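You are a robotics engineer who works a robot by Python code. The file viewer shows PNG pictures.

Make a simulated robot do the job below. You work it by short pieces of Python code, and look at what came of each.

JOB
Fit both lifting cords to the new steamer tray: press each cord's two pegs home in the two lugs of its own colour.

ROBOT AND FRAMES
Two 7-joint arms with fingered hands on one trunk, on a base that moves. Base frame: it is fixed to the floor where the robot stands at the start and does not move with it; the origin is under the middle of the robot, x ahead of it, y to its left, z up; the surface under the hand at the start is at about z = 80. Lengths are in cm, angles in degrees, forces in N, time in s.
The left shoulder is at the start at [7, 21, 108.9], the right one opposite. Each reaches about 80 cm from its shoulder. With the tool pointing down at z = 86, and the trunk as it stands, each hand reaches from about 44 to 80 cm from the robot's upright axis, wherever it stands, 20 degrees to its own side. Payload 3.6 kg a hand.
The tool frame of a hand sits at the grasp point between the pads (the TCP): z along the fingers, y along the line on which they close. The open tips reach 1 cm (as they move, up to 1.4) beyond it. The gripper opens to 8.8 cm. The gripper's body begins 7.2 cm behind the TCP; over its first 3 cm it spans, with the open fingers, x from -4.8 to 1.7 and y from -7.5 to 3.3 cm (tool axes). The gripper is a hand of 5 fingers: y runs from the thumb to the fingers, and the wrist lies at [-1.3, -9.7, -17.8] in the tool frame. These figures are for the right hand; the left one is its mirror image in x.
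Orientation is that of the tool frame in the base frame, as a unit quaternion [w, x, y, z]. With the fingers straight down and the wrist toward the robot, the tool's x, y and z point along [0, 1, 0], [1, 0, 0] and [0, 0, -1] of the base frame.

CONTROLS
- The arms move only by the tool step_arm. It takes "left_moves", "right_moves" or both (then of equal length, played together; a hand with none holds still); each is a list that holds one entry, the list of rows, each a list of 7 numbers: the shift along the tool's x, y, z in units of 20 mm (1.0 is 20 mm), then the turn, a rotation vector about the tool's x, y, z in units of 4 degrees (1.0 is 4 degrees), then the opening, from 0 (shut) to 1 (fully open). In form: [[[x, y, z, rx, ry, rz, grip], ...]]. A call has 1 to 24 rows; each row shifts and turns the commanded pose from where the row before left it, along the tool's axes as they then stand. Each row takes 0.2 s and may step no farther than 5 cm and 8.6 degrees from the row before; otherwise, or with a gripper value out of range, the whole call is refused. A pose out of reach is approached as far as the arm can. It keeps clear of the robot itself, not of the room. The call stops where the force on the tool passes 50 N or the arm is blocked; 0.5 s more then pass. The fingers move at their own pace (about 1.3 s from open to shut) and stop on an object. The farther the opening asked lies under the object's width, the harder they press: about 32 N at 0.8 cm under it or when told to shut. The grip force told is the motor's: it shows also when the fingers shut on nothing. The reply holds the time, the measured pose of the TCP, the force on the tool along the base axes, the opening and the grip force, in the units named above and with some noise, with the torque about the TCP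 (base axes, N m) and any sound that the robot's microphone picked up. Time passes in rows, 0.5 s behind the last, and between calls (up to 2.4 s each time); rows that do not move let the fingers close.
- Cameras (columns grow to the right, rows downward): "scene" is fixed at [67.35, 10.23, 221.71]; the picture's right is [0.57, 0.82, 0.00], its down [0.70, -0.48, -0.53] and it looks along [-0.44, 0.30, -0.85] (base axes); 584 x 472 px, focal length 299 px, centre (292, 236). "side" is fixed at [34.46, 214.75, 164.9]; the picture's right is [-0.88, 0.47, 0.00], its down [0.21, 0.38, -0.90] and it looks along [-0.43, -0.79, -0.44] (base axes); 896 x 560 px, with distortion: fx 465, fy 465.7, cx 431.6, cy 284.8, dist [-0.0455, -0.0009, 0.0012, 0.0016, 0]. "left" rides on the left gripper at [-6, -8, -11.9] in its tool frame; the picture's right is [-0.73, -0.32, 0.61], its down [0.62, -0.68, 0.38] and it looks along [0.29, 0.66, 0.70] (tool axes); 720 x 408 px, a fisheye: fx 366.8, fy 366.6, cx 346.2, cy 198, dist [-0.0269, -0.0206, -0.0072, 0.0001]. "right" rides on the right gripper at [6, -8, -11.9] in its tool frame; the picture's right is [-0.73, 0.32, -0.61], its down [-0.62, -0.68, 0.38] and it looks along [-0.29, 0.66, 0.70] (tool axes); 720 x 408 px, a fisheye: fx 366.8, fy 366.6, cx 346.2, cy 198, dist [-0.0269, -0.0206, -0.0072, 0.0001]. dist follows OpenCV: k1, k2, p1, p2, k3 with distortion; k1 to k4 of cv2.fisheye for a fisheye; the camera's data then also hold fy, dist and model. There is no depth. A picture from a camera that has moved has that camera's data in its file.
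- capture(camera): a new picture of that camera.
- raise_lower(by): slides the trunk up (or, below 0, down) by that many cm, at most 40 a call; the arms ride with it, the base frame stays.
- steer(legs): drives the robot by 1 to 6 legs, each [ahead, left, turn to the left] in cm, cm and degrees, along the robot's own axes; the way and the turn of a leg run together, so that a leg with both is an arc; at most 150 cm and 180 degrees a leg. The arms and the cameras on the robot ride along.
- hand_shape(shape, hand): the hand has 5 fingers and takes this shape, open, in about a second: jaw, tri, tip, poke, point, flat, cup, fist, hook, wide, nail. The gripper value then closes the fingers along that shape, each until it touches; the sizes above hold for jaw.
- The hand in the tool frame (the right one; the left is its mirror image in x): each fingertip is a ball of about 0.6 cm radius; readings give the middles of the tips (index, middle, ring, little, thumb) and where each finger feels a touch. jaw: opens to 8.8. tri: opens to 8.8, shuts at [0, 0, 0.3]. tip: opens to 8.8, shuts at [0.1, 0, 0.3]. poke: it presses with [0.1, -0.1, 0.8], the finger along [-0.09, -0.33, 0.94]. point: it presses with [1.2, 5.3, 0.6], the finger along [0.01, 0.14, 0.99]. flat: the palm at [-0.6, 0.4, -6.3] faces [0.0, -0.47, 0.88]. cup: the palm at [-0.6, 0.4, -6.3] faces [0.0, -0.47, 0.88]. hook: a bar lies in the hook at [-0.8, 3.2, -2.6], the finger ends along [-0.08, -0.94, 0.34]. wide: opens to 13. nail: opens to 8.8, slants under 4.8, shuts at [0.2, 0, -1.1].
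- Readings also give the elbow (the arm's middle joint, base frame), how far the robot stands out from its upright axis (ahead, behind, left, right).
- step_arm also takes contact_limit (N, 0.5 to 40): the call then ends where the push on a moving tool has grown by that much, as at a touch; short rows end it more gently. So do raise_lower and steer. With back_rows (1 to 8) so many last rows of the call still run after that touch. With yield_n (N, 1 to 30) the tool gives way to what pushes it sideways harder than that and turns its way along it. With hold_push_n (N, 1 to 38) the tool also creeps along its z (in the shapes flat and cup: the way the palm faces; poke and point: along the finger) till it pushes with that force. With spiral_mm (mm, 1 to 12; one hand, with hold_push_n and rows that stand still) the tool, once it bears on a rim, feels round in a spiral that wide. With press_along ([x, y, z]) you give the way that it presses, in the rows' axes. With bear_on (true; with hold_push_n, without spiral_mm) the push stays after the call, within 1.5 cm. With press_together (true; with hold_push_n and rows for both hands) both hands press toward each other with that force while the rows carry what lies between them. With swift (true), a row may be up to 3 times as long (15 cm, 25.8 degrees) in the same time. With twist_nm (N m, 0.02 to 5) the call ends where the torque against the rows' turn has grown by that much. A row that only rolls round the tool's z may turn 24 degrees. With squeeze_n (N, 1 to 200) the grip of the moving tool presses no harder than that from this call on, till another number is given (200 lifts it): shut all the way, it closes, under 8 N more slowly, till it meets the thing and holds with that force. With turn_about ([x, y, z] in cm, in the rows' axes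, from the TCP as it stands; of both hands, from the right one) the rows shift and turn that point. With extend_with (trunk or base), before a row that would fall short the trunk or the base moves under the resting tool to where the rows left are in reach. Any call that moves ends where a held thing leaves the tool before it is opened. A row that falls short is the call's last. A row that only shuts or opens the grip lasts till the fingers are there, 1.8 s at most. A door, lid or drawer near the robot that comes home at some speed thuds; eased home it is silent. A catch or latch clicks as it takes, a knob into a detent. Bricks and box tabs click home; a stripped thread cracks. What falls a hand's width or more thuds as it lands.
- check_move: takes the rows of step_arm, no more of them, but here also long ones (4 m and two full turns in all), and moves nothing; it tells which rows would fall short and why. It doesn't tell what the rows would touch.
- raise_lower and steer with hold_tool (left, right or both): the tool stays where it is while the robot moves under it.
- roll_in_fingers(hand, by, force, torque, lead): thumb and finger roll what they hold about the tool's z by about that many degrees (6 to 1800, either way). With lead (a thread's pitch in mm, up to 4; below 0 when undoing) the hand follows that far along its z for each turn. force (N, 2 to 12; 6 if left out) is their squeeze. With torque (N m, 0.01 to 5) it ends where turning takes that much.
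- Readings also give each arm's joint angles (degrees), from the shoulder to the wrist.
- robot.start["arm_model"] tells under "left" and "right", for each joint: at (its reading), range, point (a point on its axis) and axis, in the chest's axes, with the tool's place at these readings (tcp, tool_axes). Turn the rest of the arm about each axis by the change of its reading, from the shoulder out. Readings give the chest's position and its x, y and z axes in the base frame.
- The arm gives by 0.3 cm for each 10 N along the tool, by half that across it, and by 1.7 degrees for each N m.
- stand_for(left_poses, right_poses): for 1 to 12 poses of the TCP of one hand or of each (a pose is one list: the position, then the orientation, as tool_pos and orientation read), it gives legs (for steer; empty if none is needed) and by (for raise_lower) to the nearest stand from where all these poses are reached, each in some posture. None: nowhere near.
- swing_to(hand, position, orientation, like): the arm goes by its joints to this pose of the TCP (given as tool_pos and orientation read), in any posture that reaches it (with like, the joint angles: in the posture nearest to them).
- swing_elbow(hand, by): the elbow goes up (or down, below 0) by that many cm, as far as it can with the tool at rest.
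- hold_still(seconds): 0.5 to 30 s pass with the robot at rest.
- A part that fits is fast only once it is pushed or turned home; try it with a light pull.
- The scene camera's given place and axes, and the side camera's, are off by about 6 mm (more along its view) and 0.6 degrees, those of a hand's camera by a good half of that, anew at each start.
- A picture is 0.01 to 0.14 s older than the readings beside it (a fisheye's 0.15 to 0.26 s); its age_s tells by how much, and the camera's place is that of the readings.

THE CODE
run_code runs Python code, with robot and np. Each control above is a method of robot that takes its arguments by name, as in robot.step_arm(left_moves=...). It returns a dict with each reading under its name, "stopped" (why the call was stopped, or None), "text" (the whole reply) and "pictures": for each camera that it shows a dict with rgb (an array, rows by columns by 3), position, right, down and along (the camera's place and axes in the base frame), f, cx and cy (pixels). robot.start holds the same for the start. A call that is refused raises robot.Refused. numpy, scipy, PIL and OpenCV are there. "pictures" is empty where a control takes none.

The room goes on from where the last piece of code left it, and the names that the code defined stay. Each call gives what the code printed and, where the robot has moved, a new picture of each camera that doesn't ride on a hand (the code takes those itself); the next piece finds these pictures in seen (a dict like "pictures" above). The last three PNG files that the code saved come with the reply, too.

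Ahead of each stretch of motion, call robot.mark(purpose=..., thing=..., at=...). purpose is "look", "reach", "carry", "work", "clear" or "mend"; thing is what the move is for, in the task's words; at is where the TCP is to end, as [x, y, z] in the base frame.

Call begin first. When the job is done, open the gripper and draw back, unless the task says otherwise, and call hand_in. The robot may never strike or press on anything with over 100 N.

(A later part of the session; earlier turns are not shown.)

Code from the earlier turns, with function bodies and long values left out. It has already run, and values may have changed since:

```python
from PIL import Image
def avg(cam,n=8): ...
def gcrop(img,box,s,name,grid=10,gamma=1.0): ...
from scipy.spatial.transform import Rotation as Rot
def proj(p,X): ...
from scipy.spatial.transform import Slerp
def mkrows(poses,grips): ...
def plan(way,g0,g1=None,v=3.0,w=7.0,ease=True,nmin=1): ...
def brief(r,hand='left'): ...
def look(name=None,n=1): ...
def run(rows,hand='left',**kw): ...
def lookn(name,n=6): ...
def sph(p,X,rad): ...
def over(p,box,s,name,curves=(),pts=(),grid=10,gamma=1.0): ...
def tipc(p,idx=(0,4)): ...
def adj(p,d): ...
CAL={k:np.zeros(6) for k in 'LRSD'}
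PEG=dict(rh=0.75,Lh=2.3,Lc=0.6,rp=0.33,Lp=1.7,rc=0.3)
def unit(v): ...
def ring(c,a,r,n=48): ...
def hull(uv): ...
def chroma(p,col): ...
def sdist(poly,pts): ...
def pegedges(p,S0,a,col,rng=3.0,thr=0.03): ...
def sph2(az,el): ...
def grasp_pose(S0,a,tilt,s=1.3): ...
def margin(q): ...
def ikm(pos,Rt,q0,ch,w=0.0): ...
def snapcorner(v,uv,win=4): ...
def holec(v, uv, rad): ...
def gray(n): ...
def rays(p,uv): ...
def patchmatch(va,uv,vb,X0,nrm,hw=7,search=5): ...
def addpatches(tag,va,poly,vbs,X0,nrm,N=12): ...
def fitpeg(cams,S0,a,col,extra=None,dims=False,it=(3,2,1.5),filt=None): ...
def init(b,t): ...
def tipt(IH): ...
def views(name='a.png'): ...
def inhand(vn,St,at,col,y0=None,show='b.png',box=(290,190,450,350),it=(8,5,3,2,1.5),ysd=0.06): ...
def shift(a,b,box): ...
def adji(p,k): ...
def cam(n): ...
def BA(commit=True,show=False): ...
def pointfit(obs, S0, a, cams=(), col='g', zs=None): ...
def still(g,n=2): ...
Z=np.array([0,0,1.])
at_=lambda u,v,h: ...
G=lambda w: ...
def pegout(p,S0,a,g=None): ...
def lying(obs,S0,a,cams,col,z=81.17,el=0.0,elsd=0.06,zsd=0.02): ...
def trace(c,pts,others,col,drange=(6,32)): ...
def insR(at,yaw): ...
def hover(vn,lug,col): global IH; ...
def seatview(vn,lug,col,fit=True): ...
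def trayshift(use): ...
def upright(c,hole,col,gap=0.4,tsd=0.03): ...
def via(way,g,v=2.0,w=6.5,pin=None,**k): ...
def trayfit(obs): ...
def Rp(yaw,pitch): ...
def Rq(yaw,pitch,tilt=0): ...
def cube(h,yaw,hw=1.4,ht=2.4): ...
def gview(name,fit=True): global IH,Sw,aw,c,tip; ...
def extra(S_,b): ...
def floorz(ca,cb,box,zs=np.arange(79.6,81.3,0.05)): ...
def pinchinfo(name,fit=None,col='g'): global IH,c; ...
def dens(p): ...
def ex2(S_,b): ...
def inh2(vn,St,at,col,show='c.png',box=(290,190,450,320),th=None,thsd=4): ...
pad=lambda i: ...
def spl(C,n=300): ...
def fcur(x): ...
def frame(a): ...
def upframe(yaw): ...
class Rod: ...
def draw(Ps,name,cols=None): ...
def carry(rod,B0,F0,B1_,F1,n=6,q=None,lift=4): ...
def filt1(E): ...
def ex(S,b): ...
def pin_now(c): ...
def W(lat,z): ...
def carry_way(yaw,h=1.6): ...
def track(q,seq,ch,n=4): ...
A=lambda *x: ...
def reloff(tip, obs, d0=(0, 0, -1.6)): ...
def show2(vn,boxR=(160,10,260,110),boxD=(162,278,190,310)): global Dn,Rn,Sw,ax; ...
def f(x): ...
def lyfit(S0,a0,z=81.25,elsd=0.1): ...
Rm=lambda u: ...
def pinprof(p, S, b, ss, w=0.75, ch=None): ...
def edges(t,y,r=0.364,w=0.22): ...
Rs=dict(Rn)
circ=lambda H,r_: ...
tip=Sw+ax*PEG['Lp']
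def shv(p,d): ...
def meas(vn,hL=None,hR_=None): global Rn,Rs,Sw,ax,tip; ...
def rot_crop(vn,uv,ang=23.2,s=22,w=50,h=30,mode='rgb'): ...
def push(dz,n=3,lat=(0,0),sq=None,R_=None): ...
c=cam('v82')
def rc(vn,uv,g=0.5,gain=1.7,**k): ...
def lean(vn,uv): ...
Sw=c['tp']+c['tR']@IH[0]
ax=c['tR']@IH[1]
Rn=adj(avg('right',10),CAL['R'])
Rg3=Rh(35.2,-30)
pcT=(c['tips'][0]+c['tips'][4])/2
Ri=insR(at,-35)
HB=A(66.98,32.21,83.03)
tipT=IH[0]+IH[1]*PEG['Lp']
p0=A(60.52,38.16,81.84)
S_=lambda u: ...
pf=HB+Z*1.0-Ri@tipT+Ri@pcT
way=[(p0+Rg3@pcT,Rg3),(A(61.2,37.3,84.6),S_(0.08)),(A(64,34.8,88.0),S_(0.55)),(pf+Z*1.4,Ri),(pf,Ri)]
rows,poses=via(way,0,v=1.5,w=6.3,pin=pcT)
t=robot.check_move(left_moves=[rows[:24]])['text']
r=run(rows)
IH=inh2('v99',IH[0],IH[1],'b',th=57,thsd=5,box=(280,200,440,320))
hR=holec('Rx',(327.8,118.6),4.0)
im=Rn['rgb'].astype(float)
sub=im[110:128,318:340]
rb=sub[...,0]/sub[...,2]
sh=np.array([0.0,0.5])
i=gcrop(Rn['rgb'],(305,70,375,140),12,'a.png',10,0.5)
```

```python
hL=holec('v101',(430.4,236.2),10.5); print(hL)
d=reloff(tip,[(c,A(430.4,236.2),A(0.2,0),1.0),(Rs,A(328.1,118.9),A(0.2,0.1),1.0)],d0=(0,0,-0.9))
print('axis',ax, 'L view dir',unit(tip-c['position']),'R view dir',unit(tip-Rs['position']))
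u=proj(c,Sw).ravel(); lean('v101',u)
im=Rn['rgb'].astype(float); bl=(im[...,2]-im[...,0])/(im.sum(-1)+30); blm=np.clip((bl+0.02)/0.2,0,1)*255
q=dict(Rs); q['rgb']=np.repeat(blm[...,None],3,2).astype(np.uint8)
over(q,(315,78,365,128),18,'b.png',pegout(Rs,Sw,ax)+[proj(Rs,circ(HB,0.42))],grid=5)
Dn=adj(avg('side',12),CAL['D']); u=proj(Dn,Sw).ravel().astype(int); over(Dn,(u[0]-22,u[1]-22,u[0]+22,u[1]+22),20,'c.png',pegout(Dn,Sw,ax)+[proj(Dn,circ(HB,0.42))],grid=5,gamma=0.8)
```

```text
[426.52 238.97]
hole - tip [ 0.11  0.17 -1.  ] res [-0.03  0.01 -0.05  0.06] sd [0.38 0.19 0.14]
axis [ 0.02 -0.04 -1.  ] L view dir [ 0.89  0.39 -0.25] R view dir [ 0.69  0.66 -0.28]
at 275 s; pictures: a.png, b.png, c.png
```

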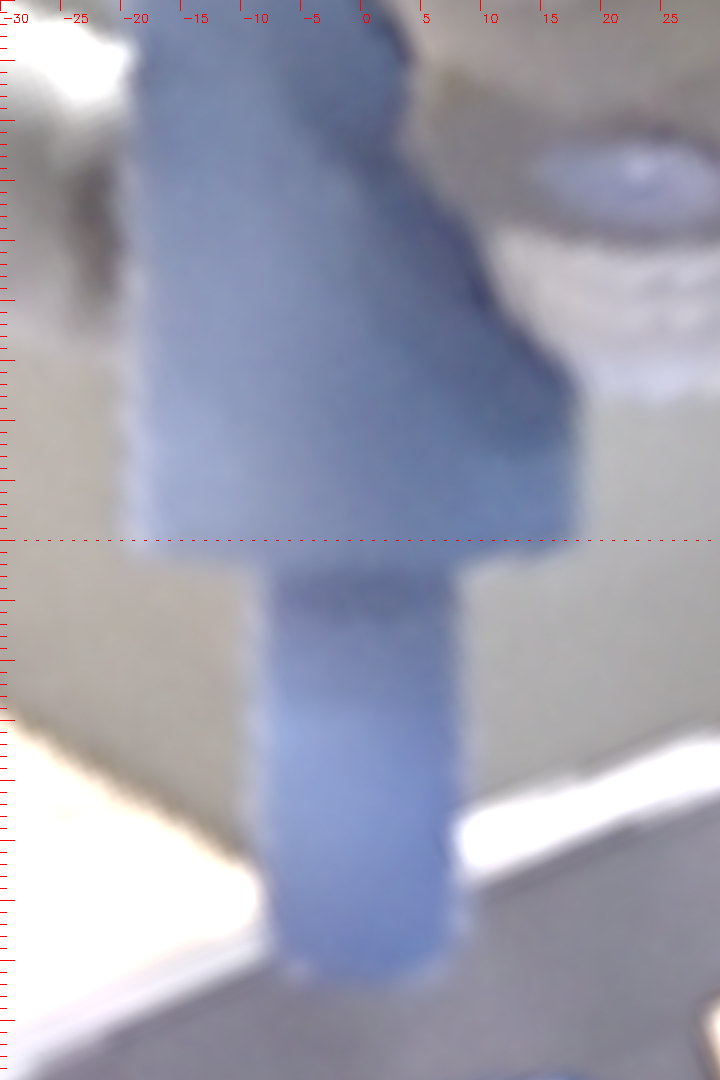

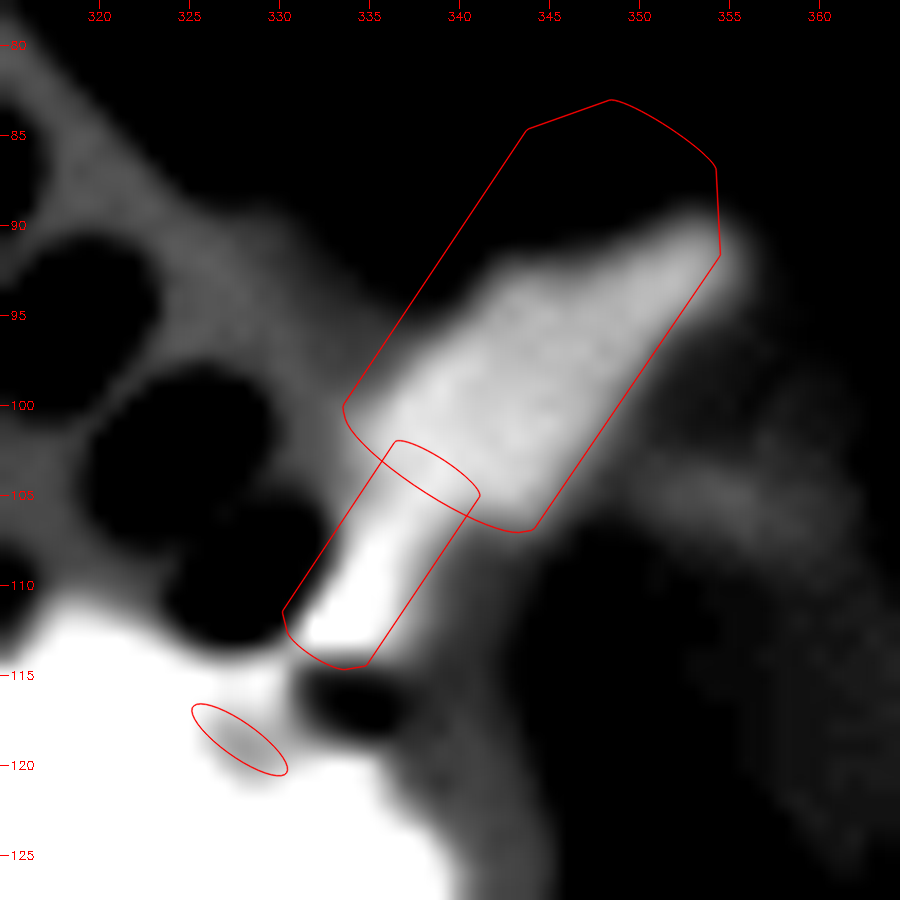

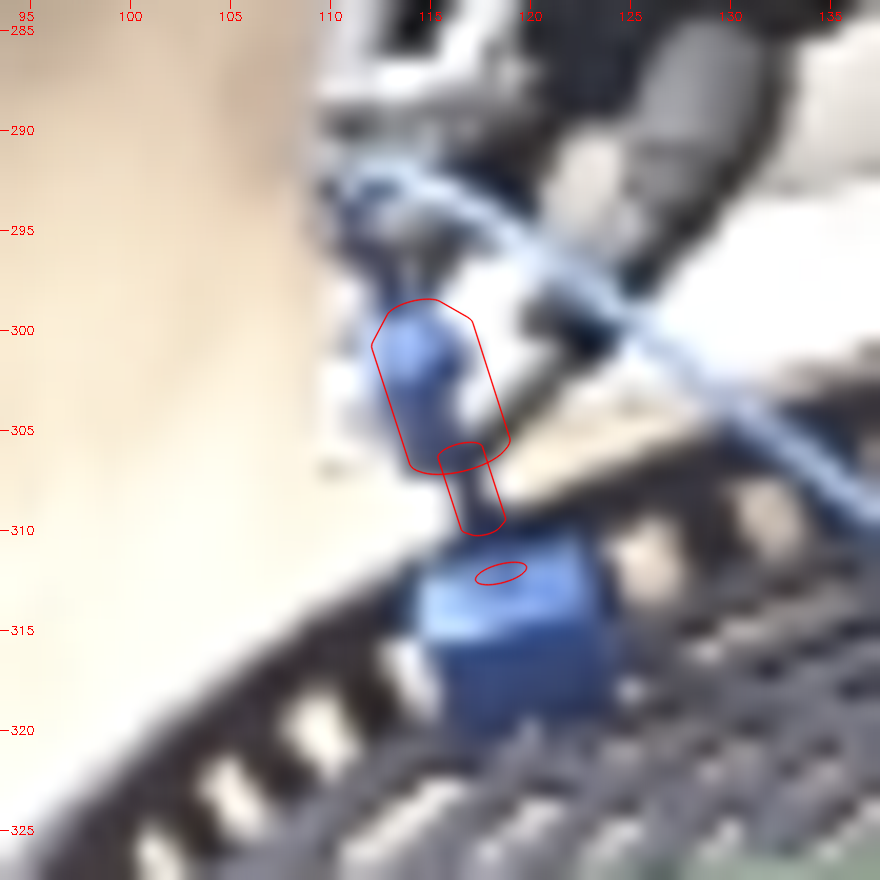

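```python
IHa=IH
IH=inh2('v101',IH[0],IH[1],'b',th=63,thsd=0.7,show=None)
meas('v102')
Dn=adj(avg('side',30),CAL['D']); u=proj(Dn,Sw).ravel().astype(int); over(Dn,(u[0]-12,u[1]-12,u[0]+12,u[1]+14),36,'c.png',pegout(Dn,Sw,ax)+[proj(Dn,circ(HB,0.42))],grid=2,gamma=1.0)
im=Dn['rgb'].astype(float); print('cols',list(range(112,125)))
for y in range(304,317): print(y,im[y,112:125,2].astype(int),'|',im[y,112:125,0].astype(int))
print(proj(Dn,HB),proj(Dn,tip),proj(Dn,Sw),proj(Dn,Sw+ax*0.8))
```

```text
fit S [66.91 32.18 85.57] a [-0.05 -0.08 -1.  ] med res 0.36 126 
in hand S [-1.14 -0.29  0.9 ] a [-0.89  0.    0.46] theta 62.8 pinch s -1.13 off [-0.01 -0.01 -0.03] tip [-2.57 -0.28  1.63]
d 2.39 pinch [66.94 32.25 86.71]
0 [-0.02 -0.29  0.13] 0.32 world [-0.57  0.77 -0.27]
4 [0.09 0.43 0.06] 0.44 world [ 0.92 -0.37  0.1 ]
tip [66.84 32.05 83.97]
L (0.25, 0.6) red (array([-0.38,  0.33]), -0.024) blueness (array([-0.37,  0.37]), 0.0)
L (0.7, 1.1) red (array([-0.4 ,  0.33]), -0.035) blueness (array([-0.37,  0.37]), -0.004)
R (0.25, 0.6) red (array([-0.23,  0.42]), 0.096) blueness (array([-0.31,  0.31]), -0.0)
R (0.7, 1.1) red (array([-0.27,  0.3 ]), 0.015) blueness (array([-0.22,  0.36]), 0.066)
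model hole px [429.36 235.73] [327.82 118.59]
cols [112, 113, 114, 115, 116, 117, 118, 119, 120, 121, 122, 123, 124]
304 [189 138 121 103 133 231 173  86  63 120 199 211 203] | [164  94  66  52  98 213 167  89  72 135 218 232 226]
305 [186 157 119 101 103 137  84  54 134 180 189 195 214] | [177 130  75  55  66 116  79  63 155 208 221 228 246]
306 [221 195 115  94  85  69  62 145 209 215 212 216 209] | [224 183  84  53  48  45  57 160 239 251 248 247 235]
307 [228 235 131 103  87  70 154 227 224 219 200 148 106] | [242 235 115  77  60  48 150 244 254 250 225 166 117]
308 [238 248 246 245 173  74 162 233 200 146  80  52  45] | [255 255 245 237 158  56 154 242 219 163  90  55  44]
309 [238 244 251 255 192  71  74 101  79  48  38  42  43] | [255 255 255 255 182  50  53  91  76  43  29  33  39]
310 [244 248 250 247 177  77  64  63  50  59  75  57  73] | [255 255 255 244 161  46  26  29  18  24  40  36  70]
311 [250 243 198 167  99  89 107 111 125 142 155  94 137] | [255 246 192 149  65  38  47  47  56  65  85  53 133]
312 [211 167  98 142 146 166 175 168 213 222 209 121  85] | [212 160  74  96  82  89  89  75 108 109 109  59  72]
313 [114  75  93 227 238 217 201 193 225 227 218 141  69] | [109  58  50 156 148 118  96  82 104 101 107  68  44]
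314 [ 51  47 108 245 254 242 234 234 235 213 181 132  69] | [ 45  27  59 165 156 138 126 123 121 100  81  60  34]
315 [ 39  57 120 238 255 255 210 167 138 129 119 111 100] | [ 37  45  80 167 176 163 114  73  46  40  38  45  58]
316 [ 51 153 243 155 127 123 114 108 104 104 102  98 101] | [ 54 153 223 104  55  45  37  33  32  36  37  40  56]
[118.55 312.18] [118.26 309.65] [116.72 306.01] [117.49 307.82]
at 275 s; pictures: b.png, c.png
```

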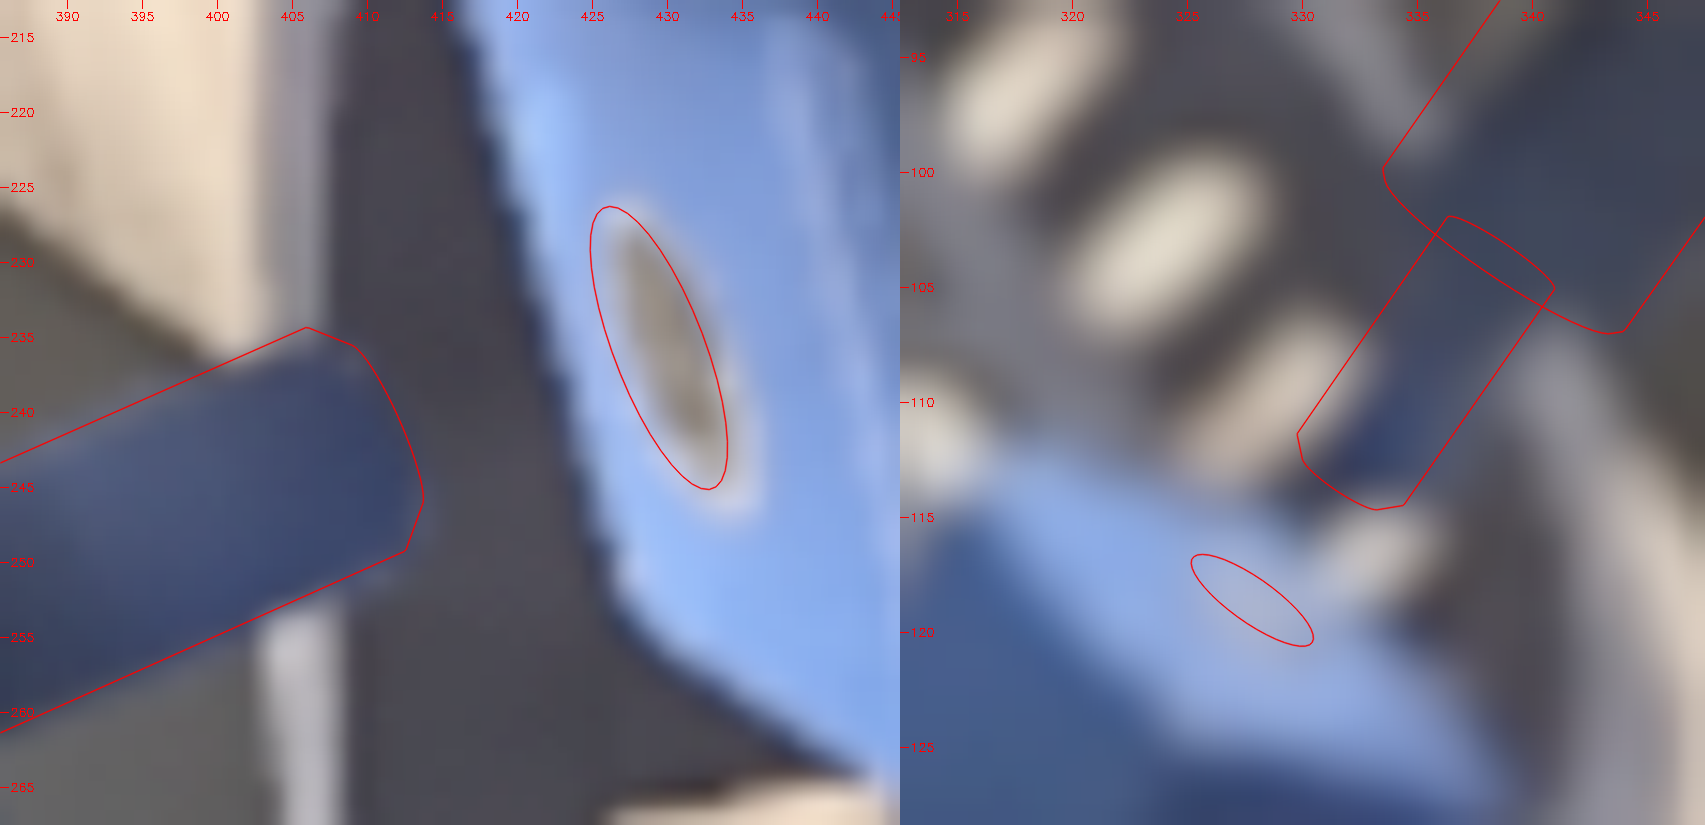

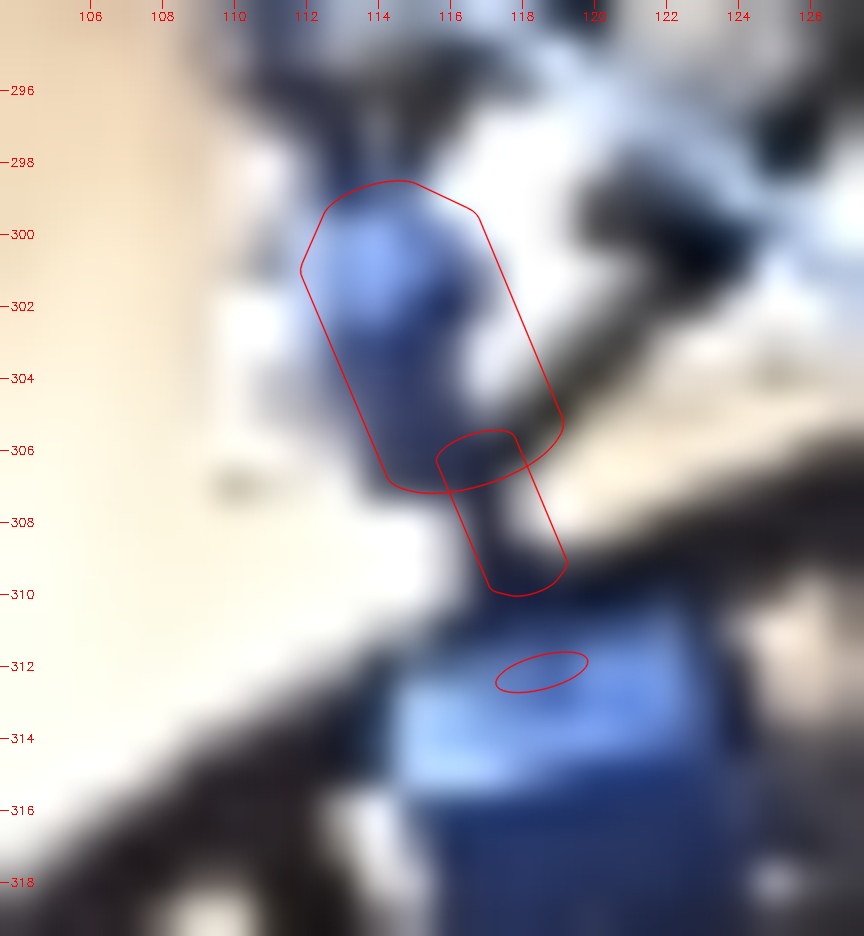

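```python
IH=inh2('v102',IH[0],IH[1],'b',th=61,thsd=0.7,show=None)
Sw=c['tp']+c['tR']@IH[0]; ax=c['tR']@IH[1]; tip=Sw+ax*PEG['Lp']; print(tip,ax)
d=reloff(tip,[(c,A(430.4,236.2),A(0.2,0),1.0),(Rs,A(328.1,118.9),A(0.2,0.1),1.0),(Dn,A(118.75,312.8),A(-0.15,0.5),0.8)],d0=(0,0,-0.9))
kx=np.cross(ax,-Z); dR=Rot.from_rotvec(kx).as_matrix(); Ri2=dR@Ri; tipT=tipt(IH)
print('rot',np.degrees(np.linalg.norm(kx)))
```

```text
fit S [66.95 32.2  85.56] a [-0.01 -0.06 -1.  ] med res 0.39 129 
in hand S [-1.12 -0.27  0.94] a [-0.87  0.02  0.49] theta 60.9 pinch s -1.14 off [-0.02 -0.01 -0.03] tip [-2.53 -0.24  1.72]
[66.93 32.1  83.96] [-0.01 -0.06 -1.  ]
hole - tip [ 0.08  0.15 -0.97] res [-0.05 -0.07 -0.28 -0.11 -0.32  0.04] sd [0.26 0.13 0.1 ]
rot 3.5947940928461093
at 275 s; pictures: none, as the robot has not moved
```

```python
dd=A(0.05,0.135,-0.67)
way=[(A(0,0,0),Ri),(dd*A(0.8,0.8,0.4),Slerp([0,1],Rot.from_matrix([Ri,Ri2]))(0.7).as_matrix()),(dd,Ri2)]
poses=[(p-R_@tipT,R_) for p,R_ in way]
rows=mkrows(poses,[0,0])+still(0,3)
robot.mark(purpose='carry',thing='second blue peg to the far blue lug',at=[float(v) for v in A(*r['left_tool_pos'])+poses[-1][0]-poses[0][0]])
r=run(rows,squeeze_n=17); Ri=Ri2
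pinchinfo('v103'); IH=inh2('v103',IH[0],IH[1],'b',th=61,thsd=3,show=None)
meas('v104')
u=proj(c,Sw).ravel(); lean('v104',u)
Dn=adj(avg('side',30),CAL['D']); u=proj(Dn,Sw).ravel().astype(int); over(Dn,(u[0]-12,u[1]-12,u[0]+12,u[1]+14),36,'c.png',pegout(Dn,Sw,ax)+[proj(Dn,circ(HB,0.42))],grid=2,gamma=1.0)
print('ax',ax)
```

```text
{'stopped': None, 'clock': 275.6, 'tool_pos': [67.17, 31.79, 86.37], 'orientation': [-0.245, 0.766, 0.393, 0.446], 'ft_force': [0.2, 0.0, 0.6], 'mean force': [0.19, 0.02, -0.32], 'ft_torque': [-0.01, -0.06, 0.03], 'gripper_width': 0.77, 'finger_force': 6.6, 'fingertips': [[-0.11, 1.03, 0.42], [0.69, -0.21, -4.91], [2.15, -0.39, -5.51], [3.1, -0.33, -5.9], [-0.08, -1.33, 0.3]], 'touch': [[-0.06, 0.7, 0.44], None, None, None, [-0.03, -1.02, 0.31]], 'joint angles': [-47.5, 139.1, 41.6, 96.1, 46.1, -48.3, 21.0], 'elbow': [26.61, 39.57, 104.2], "left joints allow a turn about the tool's z of": [60.0, -50.0]}
  >> left joints allow a turn about the tool's z of: [60.0, -50.0]
d 2.36 pinch [67.12 32.17 86.15]
0 [ 0.05 -0.33  0.02] 0.33 world [-0.74  0.66  0.13]
4 [0.05 0.31 0.01] 0.31 world [ 0.87 -0.48  0.1 ]
fit S [67.16 32.33 84.97] a [-0.05  0.03 -1.  ] med res 0.42 127 
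in hand S [-1.05 -0.18  1.06] a [-0.88 -0.03  0.48] theta 61.1 pinch s -1.18 off [-0.07 -0.   -0.13] tip [-2.46 -0.23  1.84]
d 2.36 pinch [67.12 32.17 86.16]
0 [ 0.05 -0.33  0.02] 0.33 world [-0.74  0.66  0.13]
4 [0.05 0.31 0.01] 0.31 world [ 0.87 -0.48  0.1 ]
tip [67.08 32.38 83.38]
L (0.25, 0.6) red (array([-0.38,  0.36]), -0.009) blueness (array([-0.36,  0.38]), 0.01)
L (0.7, 1.1) red (array([-0.38,  0.38]), -0.003) blueness (array([-0.36,  0.35]), -0.005)
R (0.25, 0.6) red (array([-0.28,  0.27]), -0.006) blueness (array([-0.22,  0.36]), 0.069)
R (0.7, 1.1) red (array([-0.28,  0.3 ]), 0.008) blueness (array([-0.19,  0.32]), 0.067)
model hole px [417.57 237.03] [327.82 118.59]
ax [-0.05  0.03 -1.  ]
at 276 s; pictures: scene, side, b.png, a.png, c.png
```

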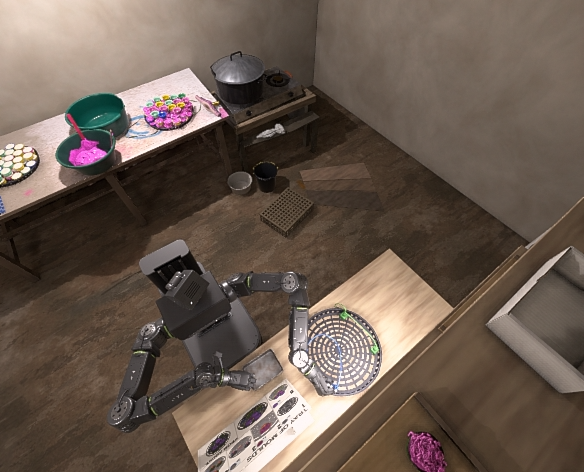

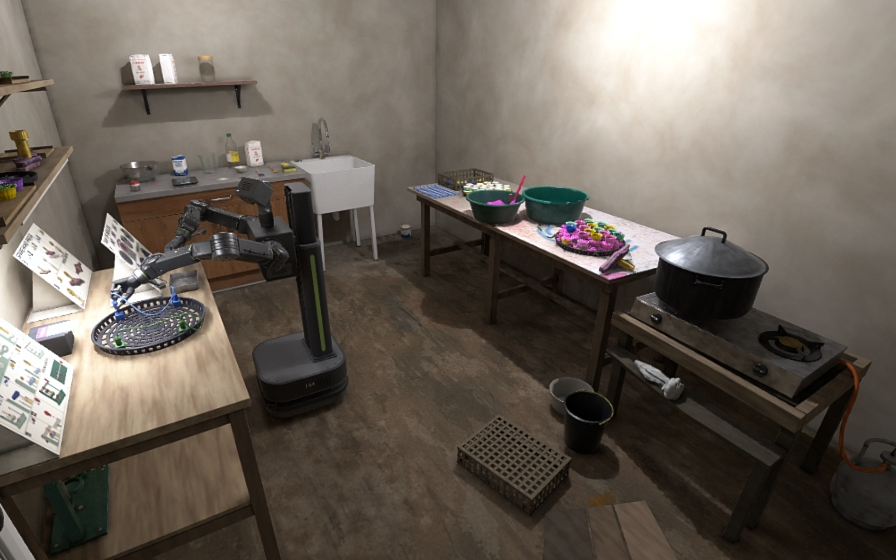

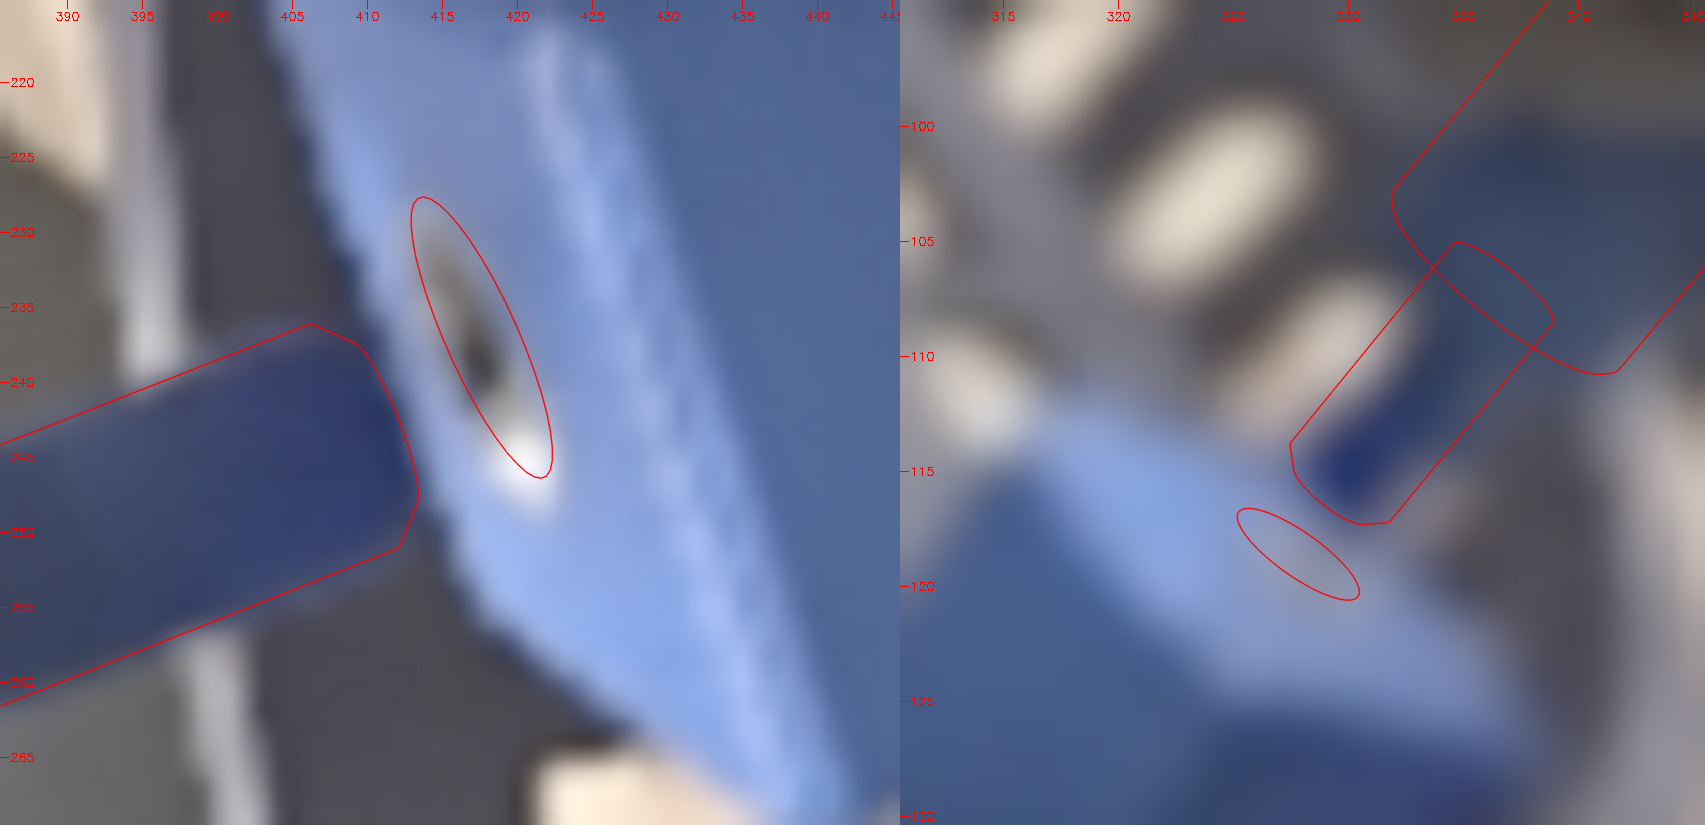

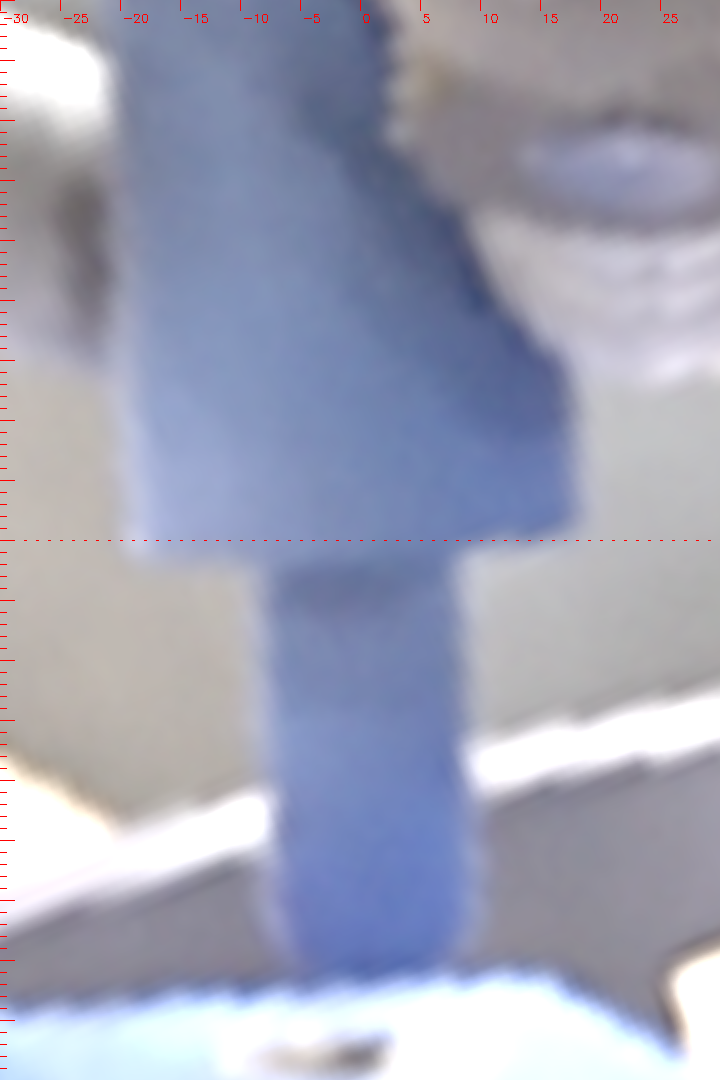

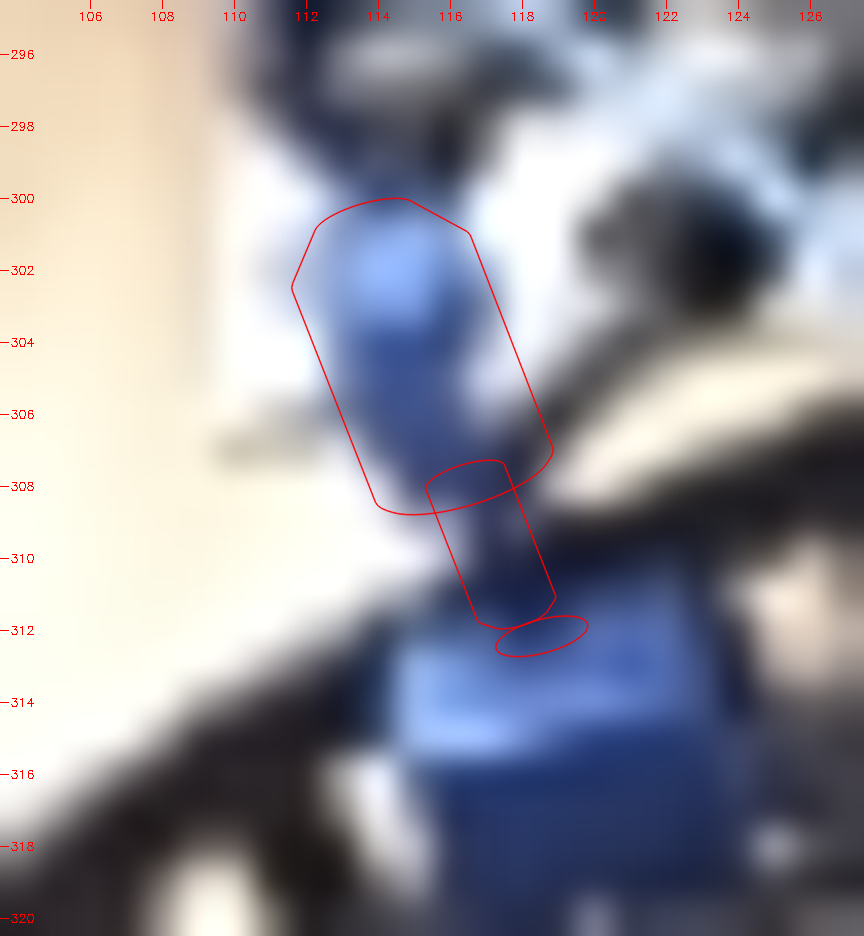

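```python
print(proj(c,tip),proj(Rs,tip),proj(Dn,tip))
d=reloff(tip,[(c,A(417.4,238.6),A(0.1,0),1.0),(Rs,A(328.1,118.9),A(0.2,0.15),1.0),(Dn,A(118.75,312.8),A(0.35,0.5),0.8)],d0=(0,0,-0.4))
d=reloff(tip,[(c,A(417.4,238.6),A(0.1,0),1.0),(Rs,A(328.1,118.9),A(0.2,0.15),1.0)],d0=(0,0,-0.4))
r=run(still(0,2)); pinchinfo('v105'); IH=inh2('v105',IH[0],IH[1],'b',th=61,thsd=3,show='c.png',box=(280,200,440,320))
im=Rn['rgb'].astype(float); bl=(im[...,2]-im[...,0])/(im.sum(-1)+30); blm=np.clip((bl+0.02)/0.2,0,1)*255
q=dict(Rs); q['rgb']=np.repeat(blm[...,None],3,2).astype(np.uint8)
over(q,(315,78,365,128),18,'b.png',pegout(Rs,Sw,ax)+[proj(Rs,circ(HB,0.42))],grid=5);
```

```text
[411.04 242.8 ] [329.22 115.98] [117.94 311.62]
hole - tip [-0.   -0.06 -0.34] res [ 0.1  -0.13  0.08 -0.47 -0.14  0.05] sd [0.26 0.13 0.08]
hole - tip [ 0.05 -0.04 -0.36] res [ 0.12 -0.1   0.2  -0.41] sd [0.37 0.19 0.11]
{'stopped': None, 'clock': 276.2, 'tool_pos': [67.17, 31.78, 86.38], 'orientation': [-0.245, 0.766, 0.394, 0.446], 'ft_force': [0.2, -0.1, 0.0], 'mean force': [-0.71, -0.01, -0.34], 'ft_torque': [-0.03, -0.01, 0.02], 'gripper_width': 0.79, 'finger_force': 7.7, 'fingertips': [[-0.11, 1.03, 0.42], [0.69, -0.21, -4.91], [2.15, -0.39, -5.51], [3.1, -0.33, -5.9], [-0.08, -1.33, 0.3]], 'touch': [[-0.05, 0.62, 0.38], None, None, None, [-0.08, -1.02, 0.25]], 'joint angles': [-47.5, 139.1, 41.6, 96.0, 46.1, -48.3, 21.0], 'elbow': [26.61, 39.57, 104.2], "left joints allow a turn about the tool's z of": [60.0, -50.0]}
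  >> left joints allow a turn about the tool's z of: [60.0, -50.0]
d 2.36 pinch [67.12 32.17 86.16]
0 [ 0.06 -0.41 -0.04] 0.42 world [-0.81  0.55  0.2 ]
4 [ 0.    0.31 -0.05] 0.31 world [ 0.73 -0.68  0.05]
fit S [67.16 32.32 84.96] a [-0.04  0.02 -1.  ] med res 0.25 127 
in hand S [-1.08 -0.17  1.06] a [-0.88 -0.02  0.48] theta 61.2 pinch s -1.2 off [-0.07 -0.   -0.13] tip [-2.48 -0.21  1.84]
at 277 s; pictures: scene, side, c.png, b.png
```

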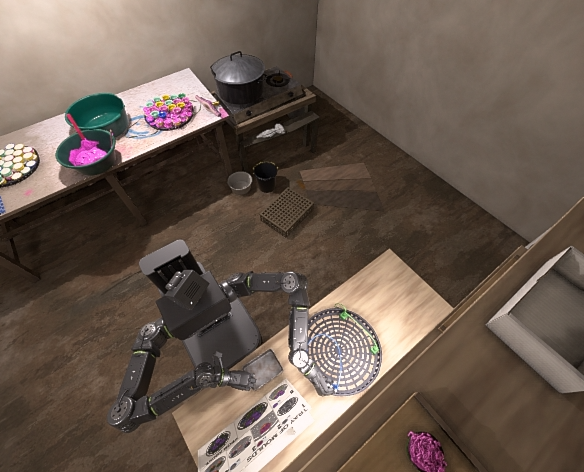

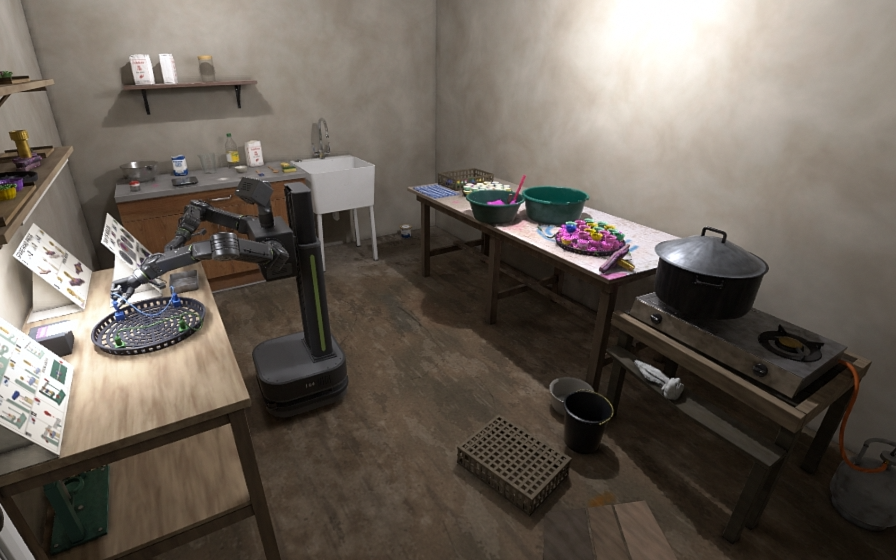

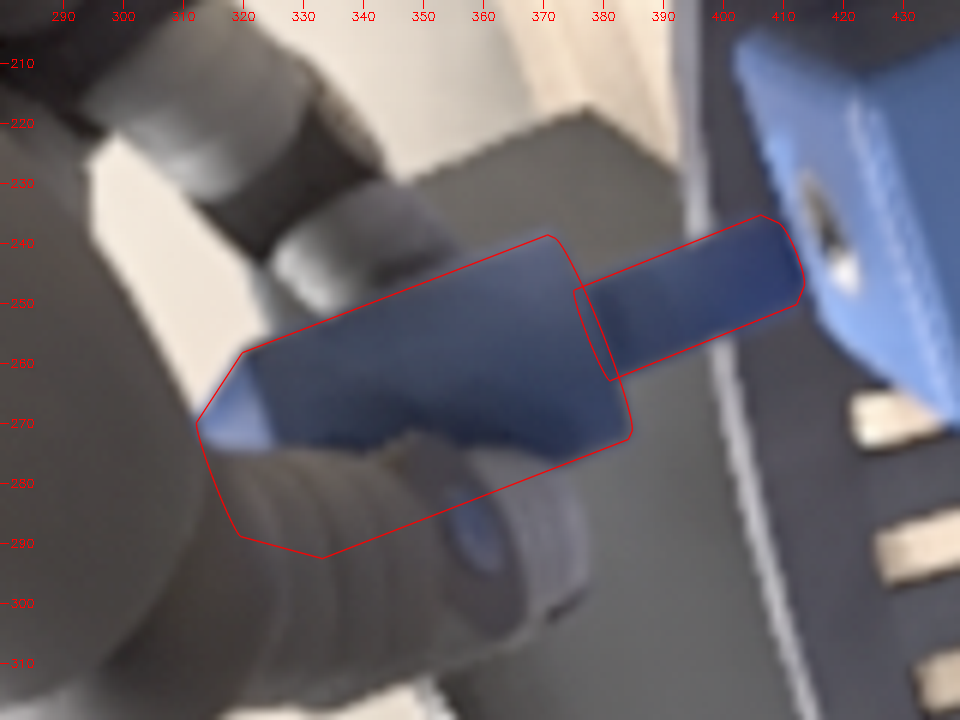

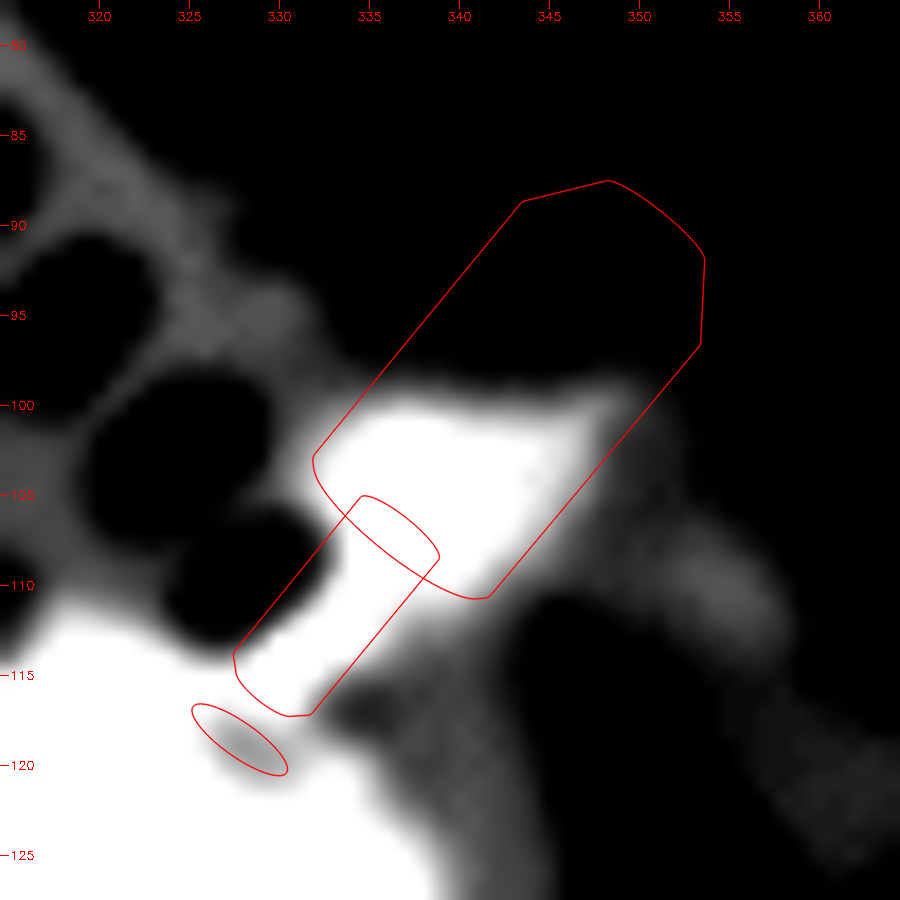

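```python
ax=c['tR']@IH[1]; tipT=tipt(IH)
dR=Rot.from_rotvec(np.cross(ax,-Z)*0.8).as_matrix(); Ri2=dR@Ri
way=[(A(0,0,0),Ri),(A(-0.02,-0.04,-0.04),Ri2),(A(-0.02,-0.04,-0.12),Ri2)]+[(A(-0.02,-0.04,-0.12-0.13*i),Ri2) for i in range(1,11)]
poses=[(p-R_@tipT,R_) for p,R_ in way]
rows=mkrows(poses,[0]*(len(poses)-1))+still(0,2)
robot.mark(purpose='work',thing='second blue peg into the far blue lug',at=[float(v) for v in A(*r['left_tool_pos'])+poses[-1][0]-poses[0][0]])
r=run(rows,contact_limit=9.5); Ri=Ri2
pinchinfo('v106'); IH=inh2('v106',IH[0],IH[1],'b',th=61,thsd=3,show='c.png',box=(280,200,440,320))
Sw=c['tp']+c['tR']@IH[0]; print('S',Sw,'gap',Sw[2]-83.03)
```

```text
{'stopped': None, 'clock': 279.7, 'tool_pos': [67.03, 31.77, 85.34], 'orientation': [-0.229, 0.762, 0.401, 0.454], 'ft_force': [0.4, -0.1, 6.0], 'mean force': [0.0, 0.12, 5.29], 'ft_torque': [0.02, 0.0, 0.01], 'gripper_width': 0.76, 'finger_force': 16.9, 'fingertips': [[-0.11, 1.03, 0.42], [0.69, -0.21, -4.91], [2.15, -0.39, -5.51], [3.1, -0.33, -5.9], [0.09, -1.36, 0.24]], 'touch': [[-0.01, 0.73, 0.39], None, None, None, [0.02, -1.08, 0.15]], 'joint angles': [-50.3, 137.1, 43.5, 97.6, 40.3, -49.2, 25.1], 'elbow': [26.77, 40.33, 103.11], "left joints allow a turn about the tool's z of": [70.0, -40.0]}
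  >> left joints allow a turn about the tool's z of: [70.0, -40.0]
d 2.41 pinch [67.19 32.06 85.13]
0 [ 0.1  -0.3  -0.03] 0.32 world [-0.74  0.6   0.31]
4 [-0.07  0.28 -0.09] 0.3 world [ 0.55 -0.84 -0.05]
fit S [67.16 32.13 83.99] a [-0.07  0.01 -1.  ] med res 0.44 105 
in hand S [-0.99 -0.25  0.91] a [-0.89 -0.08  0.46] theta 62.8 pinch s -1.14 off [-0.03 -0.01 -0.06] tip [-2.41 -0.38  1.64]
S [67.16 32.13 83.99] gap 0.9623267572879968
at 280 s; pictures: scene, side, c.png
```

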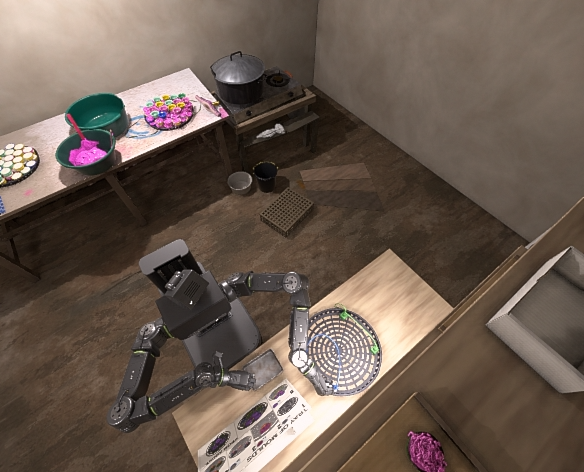

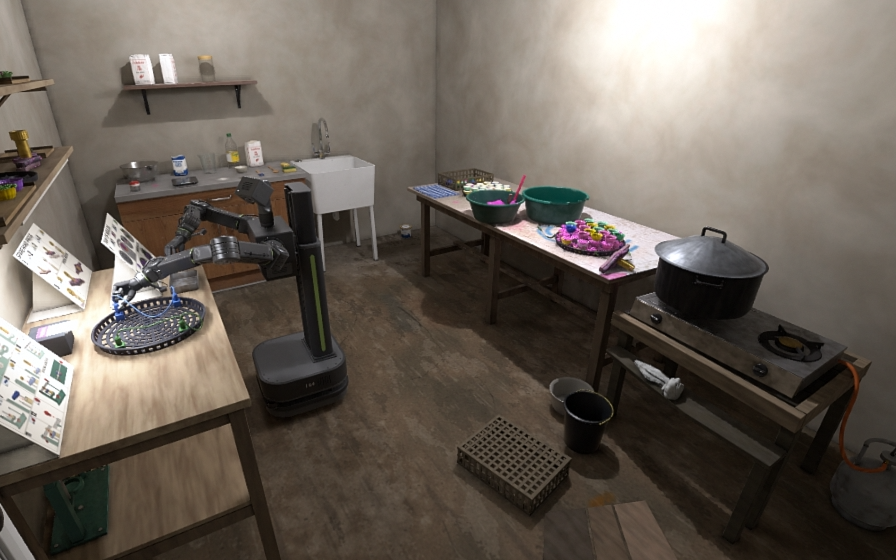

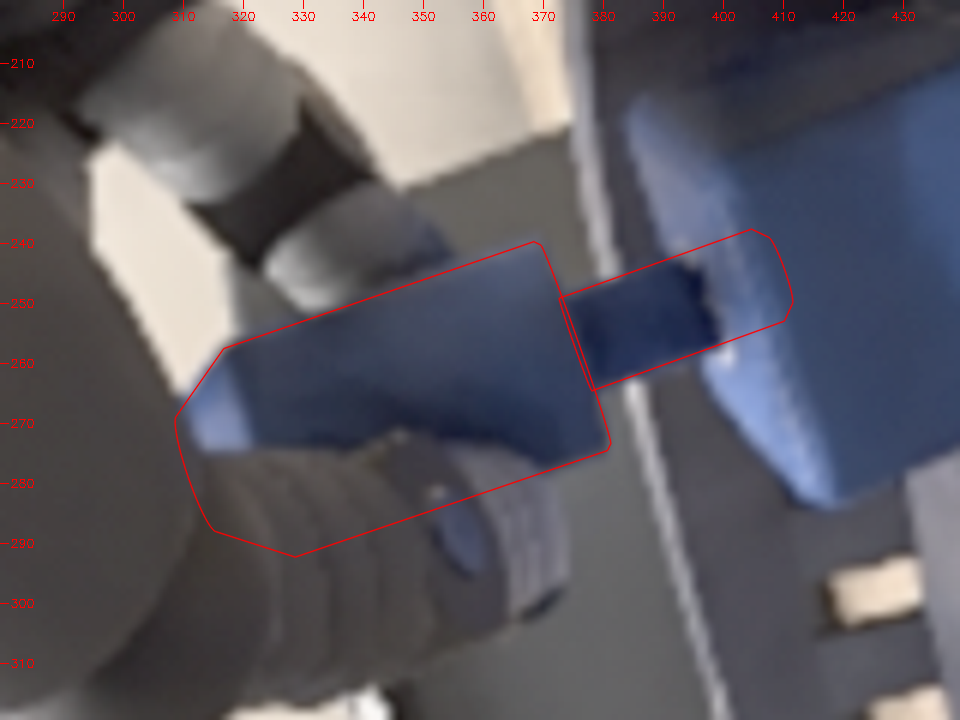

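```python
rows=mkrows([(A(-0.015*i,0.005*i,-0.12*i),Ri) for i in range(7)],[0]*6)+still(0,2)
r=run(rows,contact_limit=5)
pinchinfo('v107'); IH=inh2('v107',IH[0],IH[1],'b',th=61,thsd=3,show='c.png',box=(280,200,440,320))
Sw=c['tp']+c['tR']@IH[0]; print('S',Sw,'gap',Sw[2]-83.03)
Sn,Dn=views('a.png')
```

```text
{'stopped': "stopped in row 7 (left hand): the force on the tool changed by as much as was asked; the commanded pose now lies on the row's line, as far along as the tool got", 'clock': 281.6, 'tool_pos': [67.16, 31.65, 84.98], 'orientation': [-0.228, 0.761, 0.402, 0.456], 'ft_force': [1.5, 1.9, 4.8], 'ft_torque': [0.0, -0.03, -0.02], 'gripper_width': 0.75, 'finger_force': 17.3, 'fingertips': [[0.01, 0.99, 0.41], [0.69, -0.21, -4.91], [2.15, -0.39, -5.51], [3.1, -0.33, -5.9], [0.0, -1.31, 0.22]], 'touch': [[-0.04, 0.68, 0.35], None, None, None, [-0.04, -1.03, 0.19]], 'joint angles': [-50.7, 136.9, 43.4, 98.0, 39.1, -49.4, 26.1], 'elbow': [26.9, 40.72, 102.73], "left joints allow a turn about the tool's z of": [70.0, -40.0]}
  >> left joints allow a turn about the tool's z of: [70.0, -40.0]
  >> stopped in row 7 (left hand): the force on the tool changed by as much as was asked; the commanded pose now lies on the row's line, as far along as the tool got
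d 2.31 pinch [67.01 32.02 84.73]
0 [-0.05 -0.31 -0.06] 0.32 world [-0.93  0.36 -0.07]
4 [-0.04  0.28 -0.03] 0.28 world [ 0.72 -0.7  -0.05]
fit S [67.03 32.08 83.63] a [-0.01  0.01 -1.  ] med res 0.46 89 
in hand S [-0.94 -0.2   0.9 ] a [-0.88 -0.04  0.48] theta 61.1 pinch s -1.11 off [-0.03 -0.01 -0.05] tip [-2.34 -0.27  1.67]
S [67.03 32.08 83.63] gap 0.5973506078990454
at 282 s; pictures: scene, side, c.png, a.png
```

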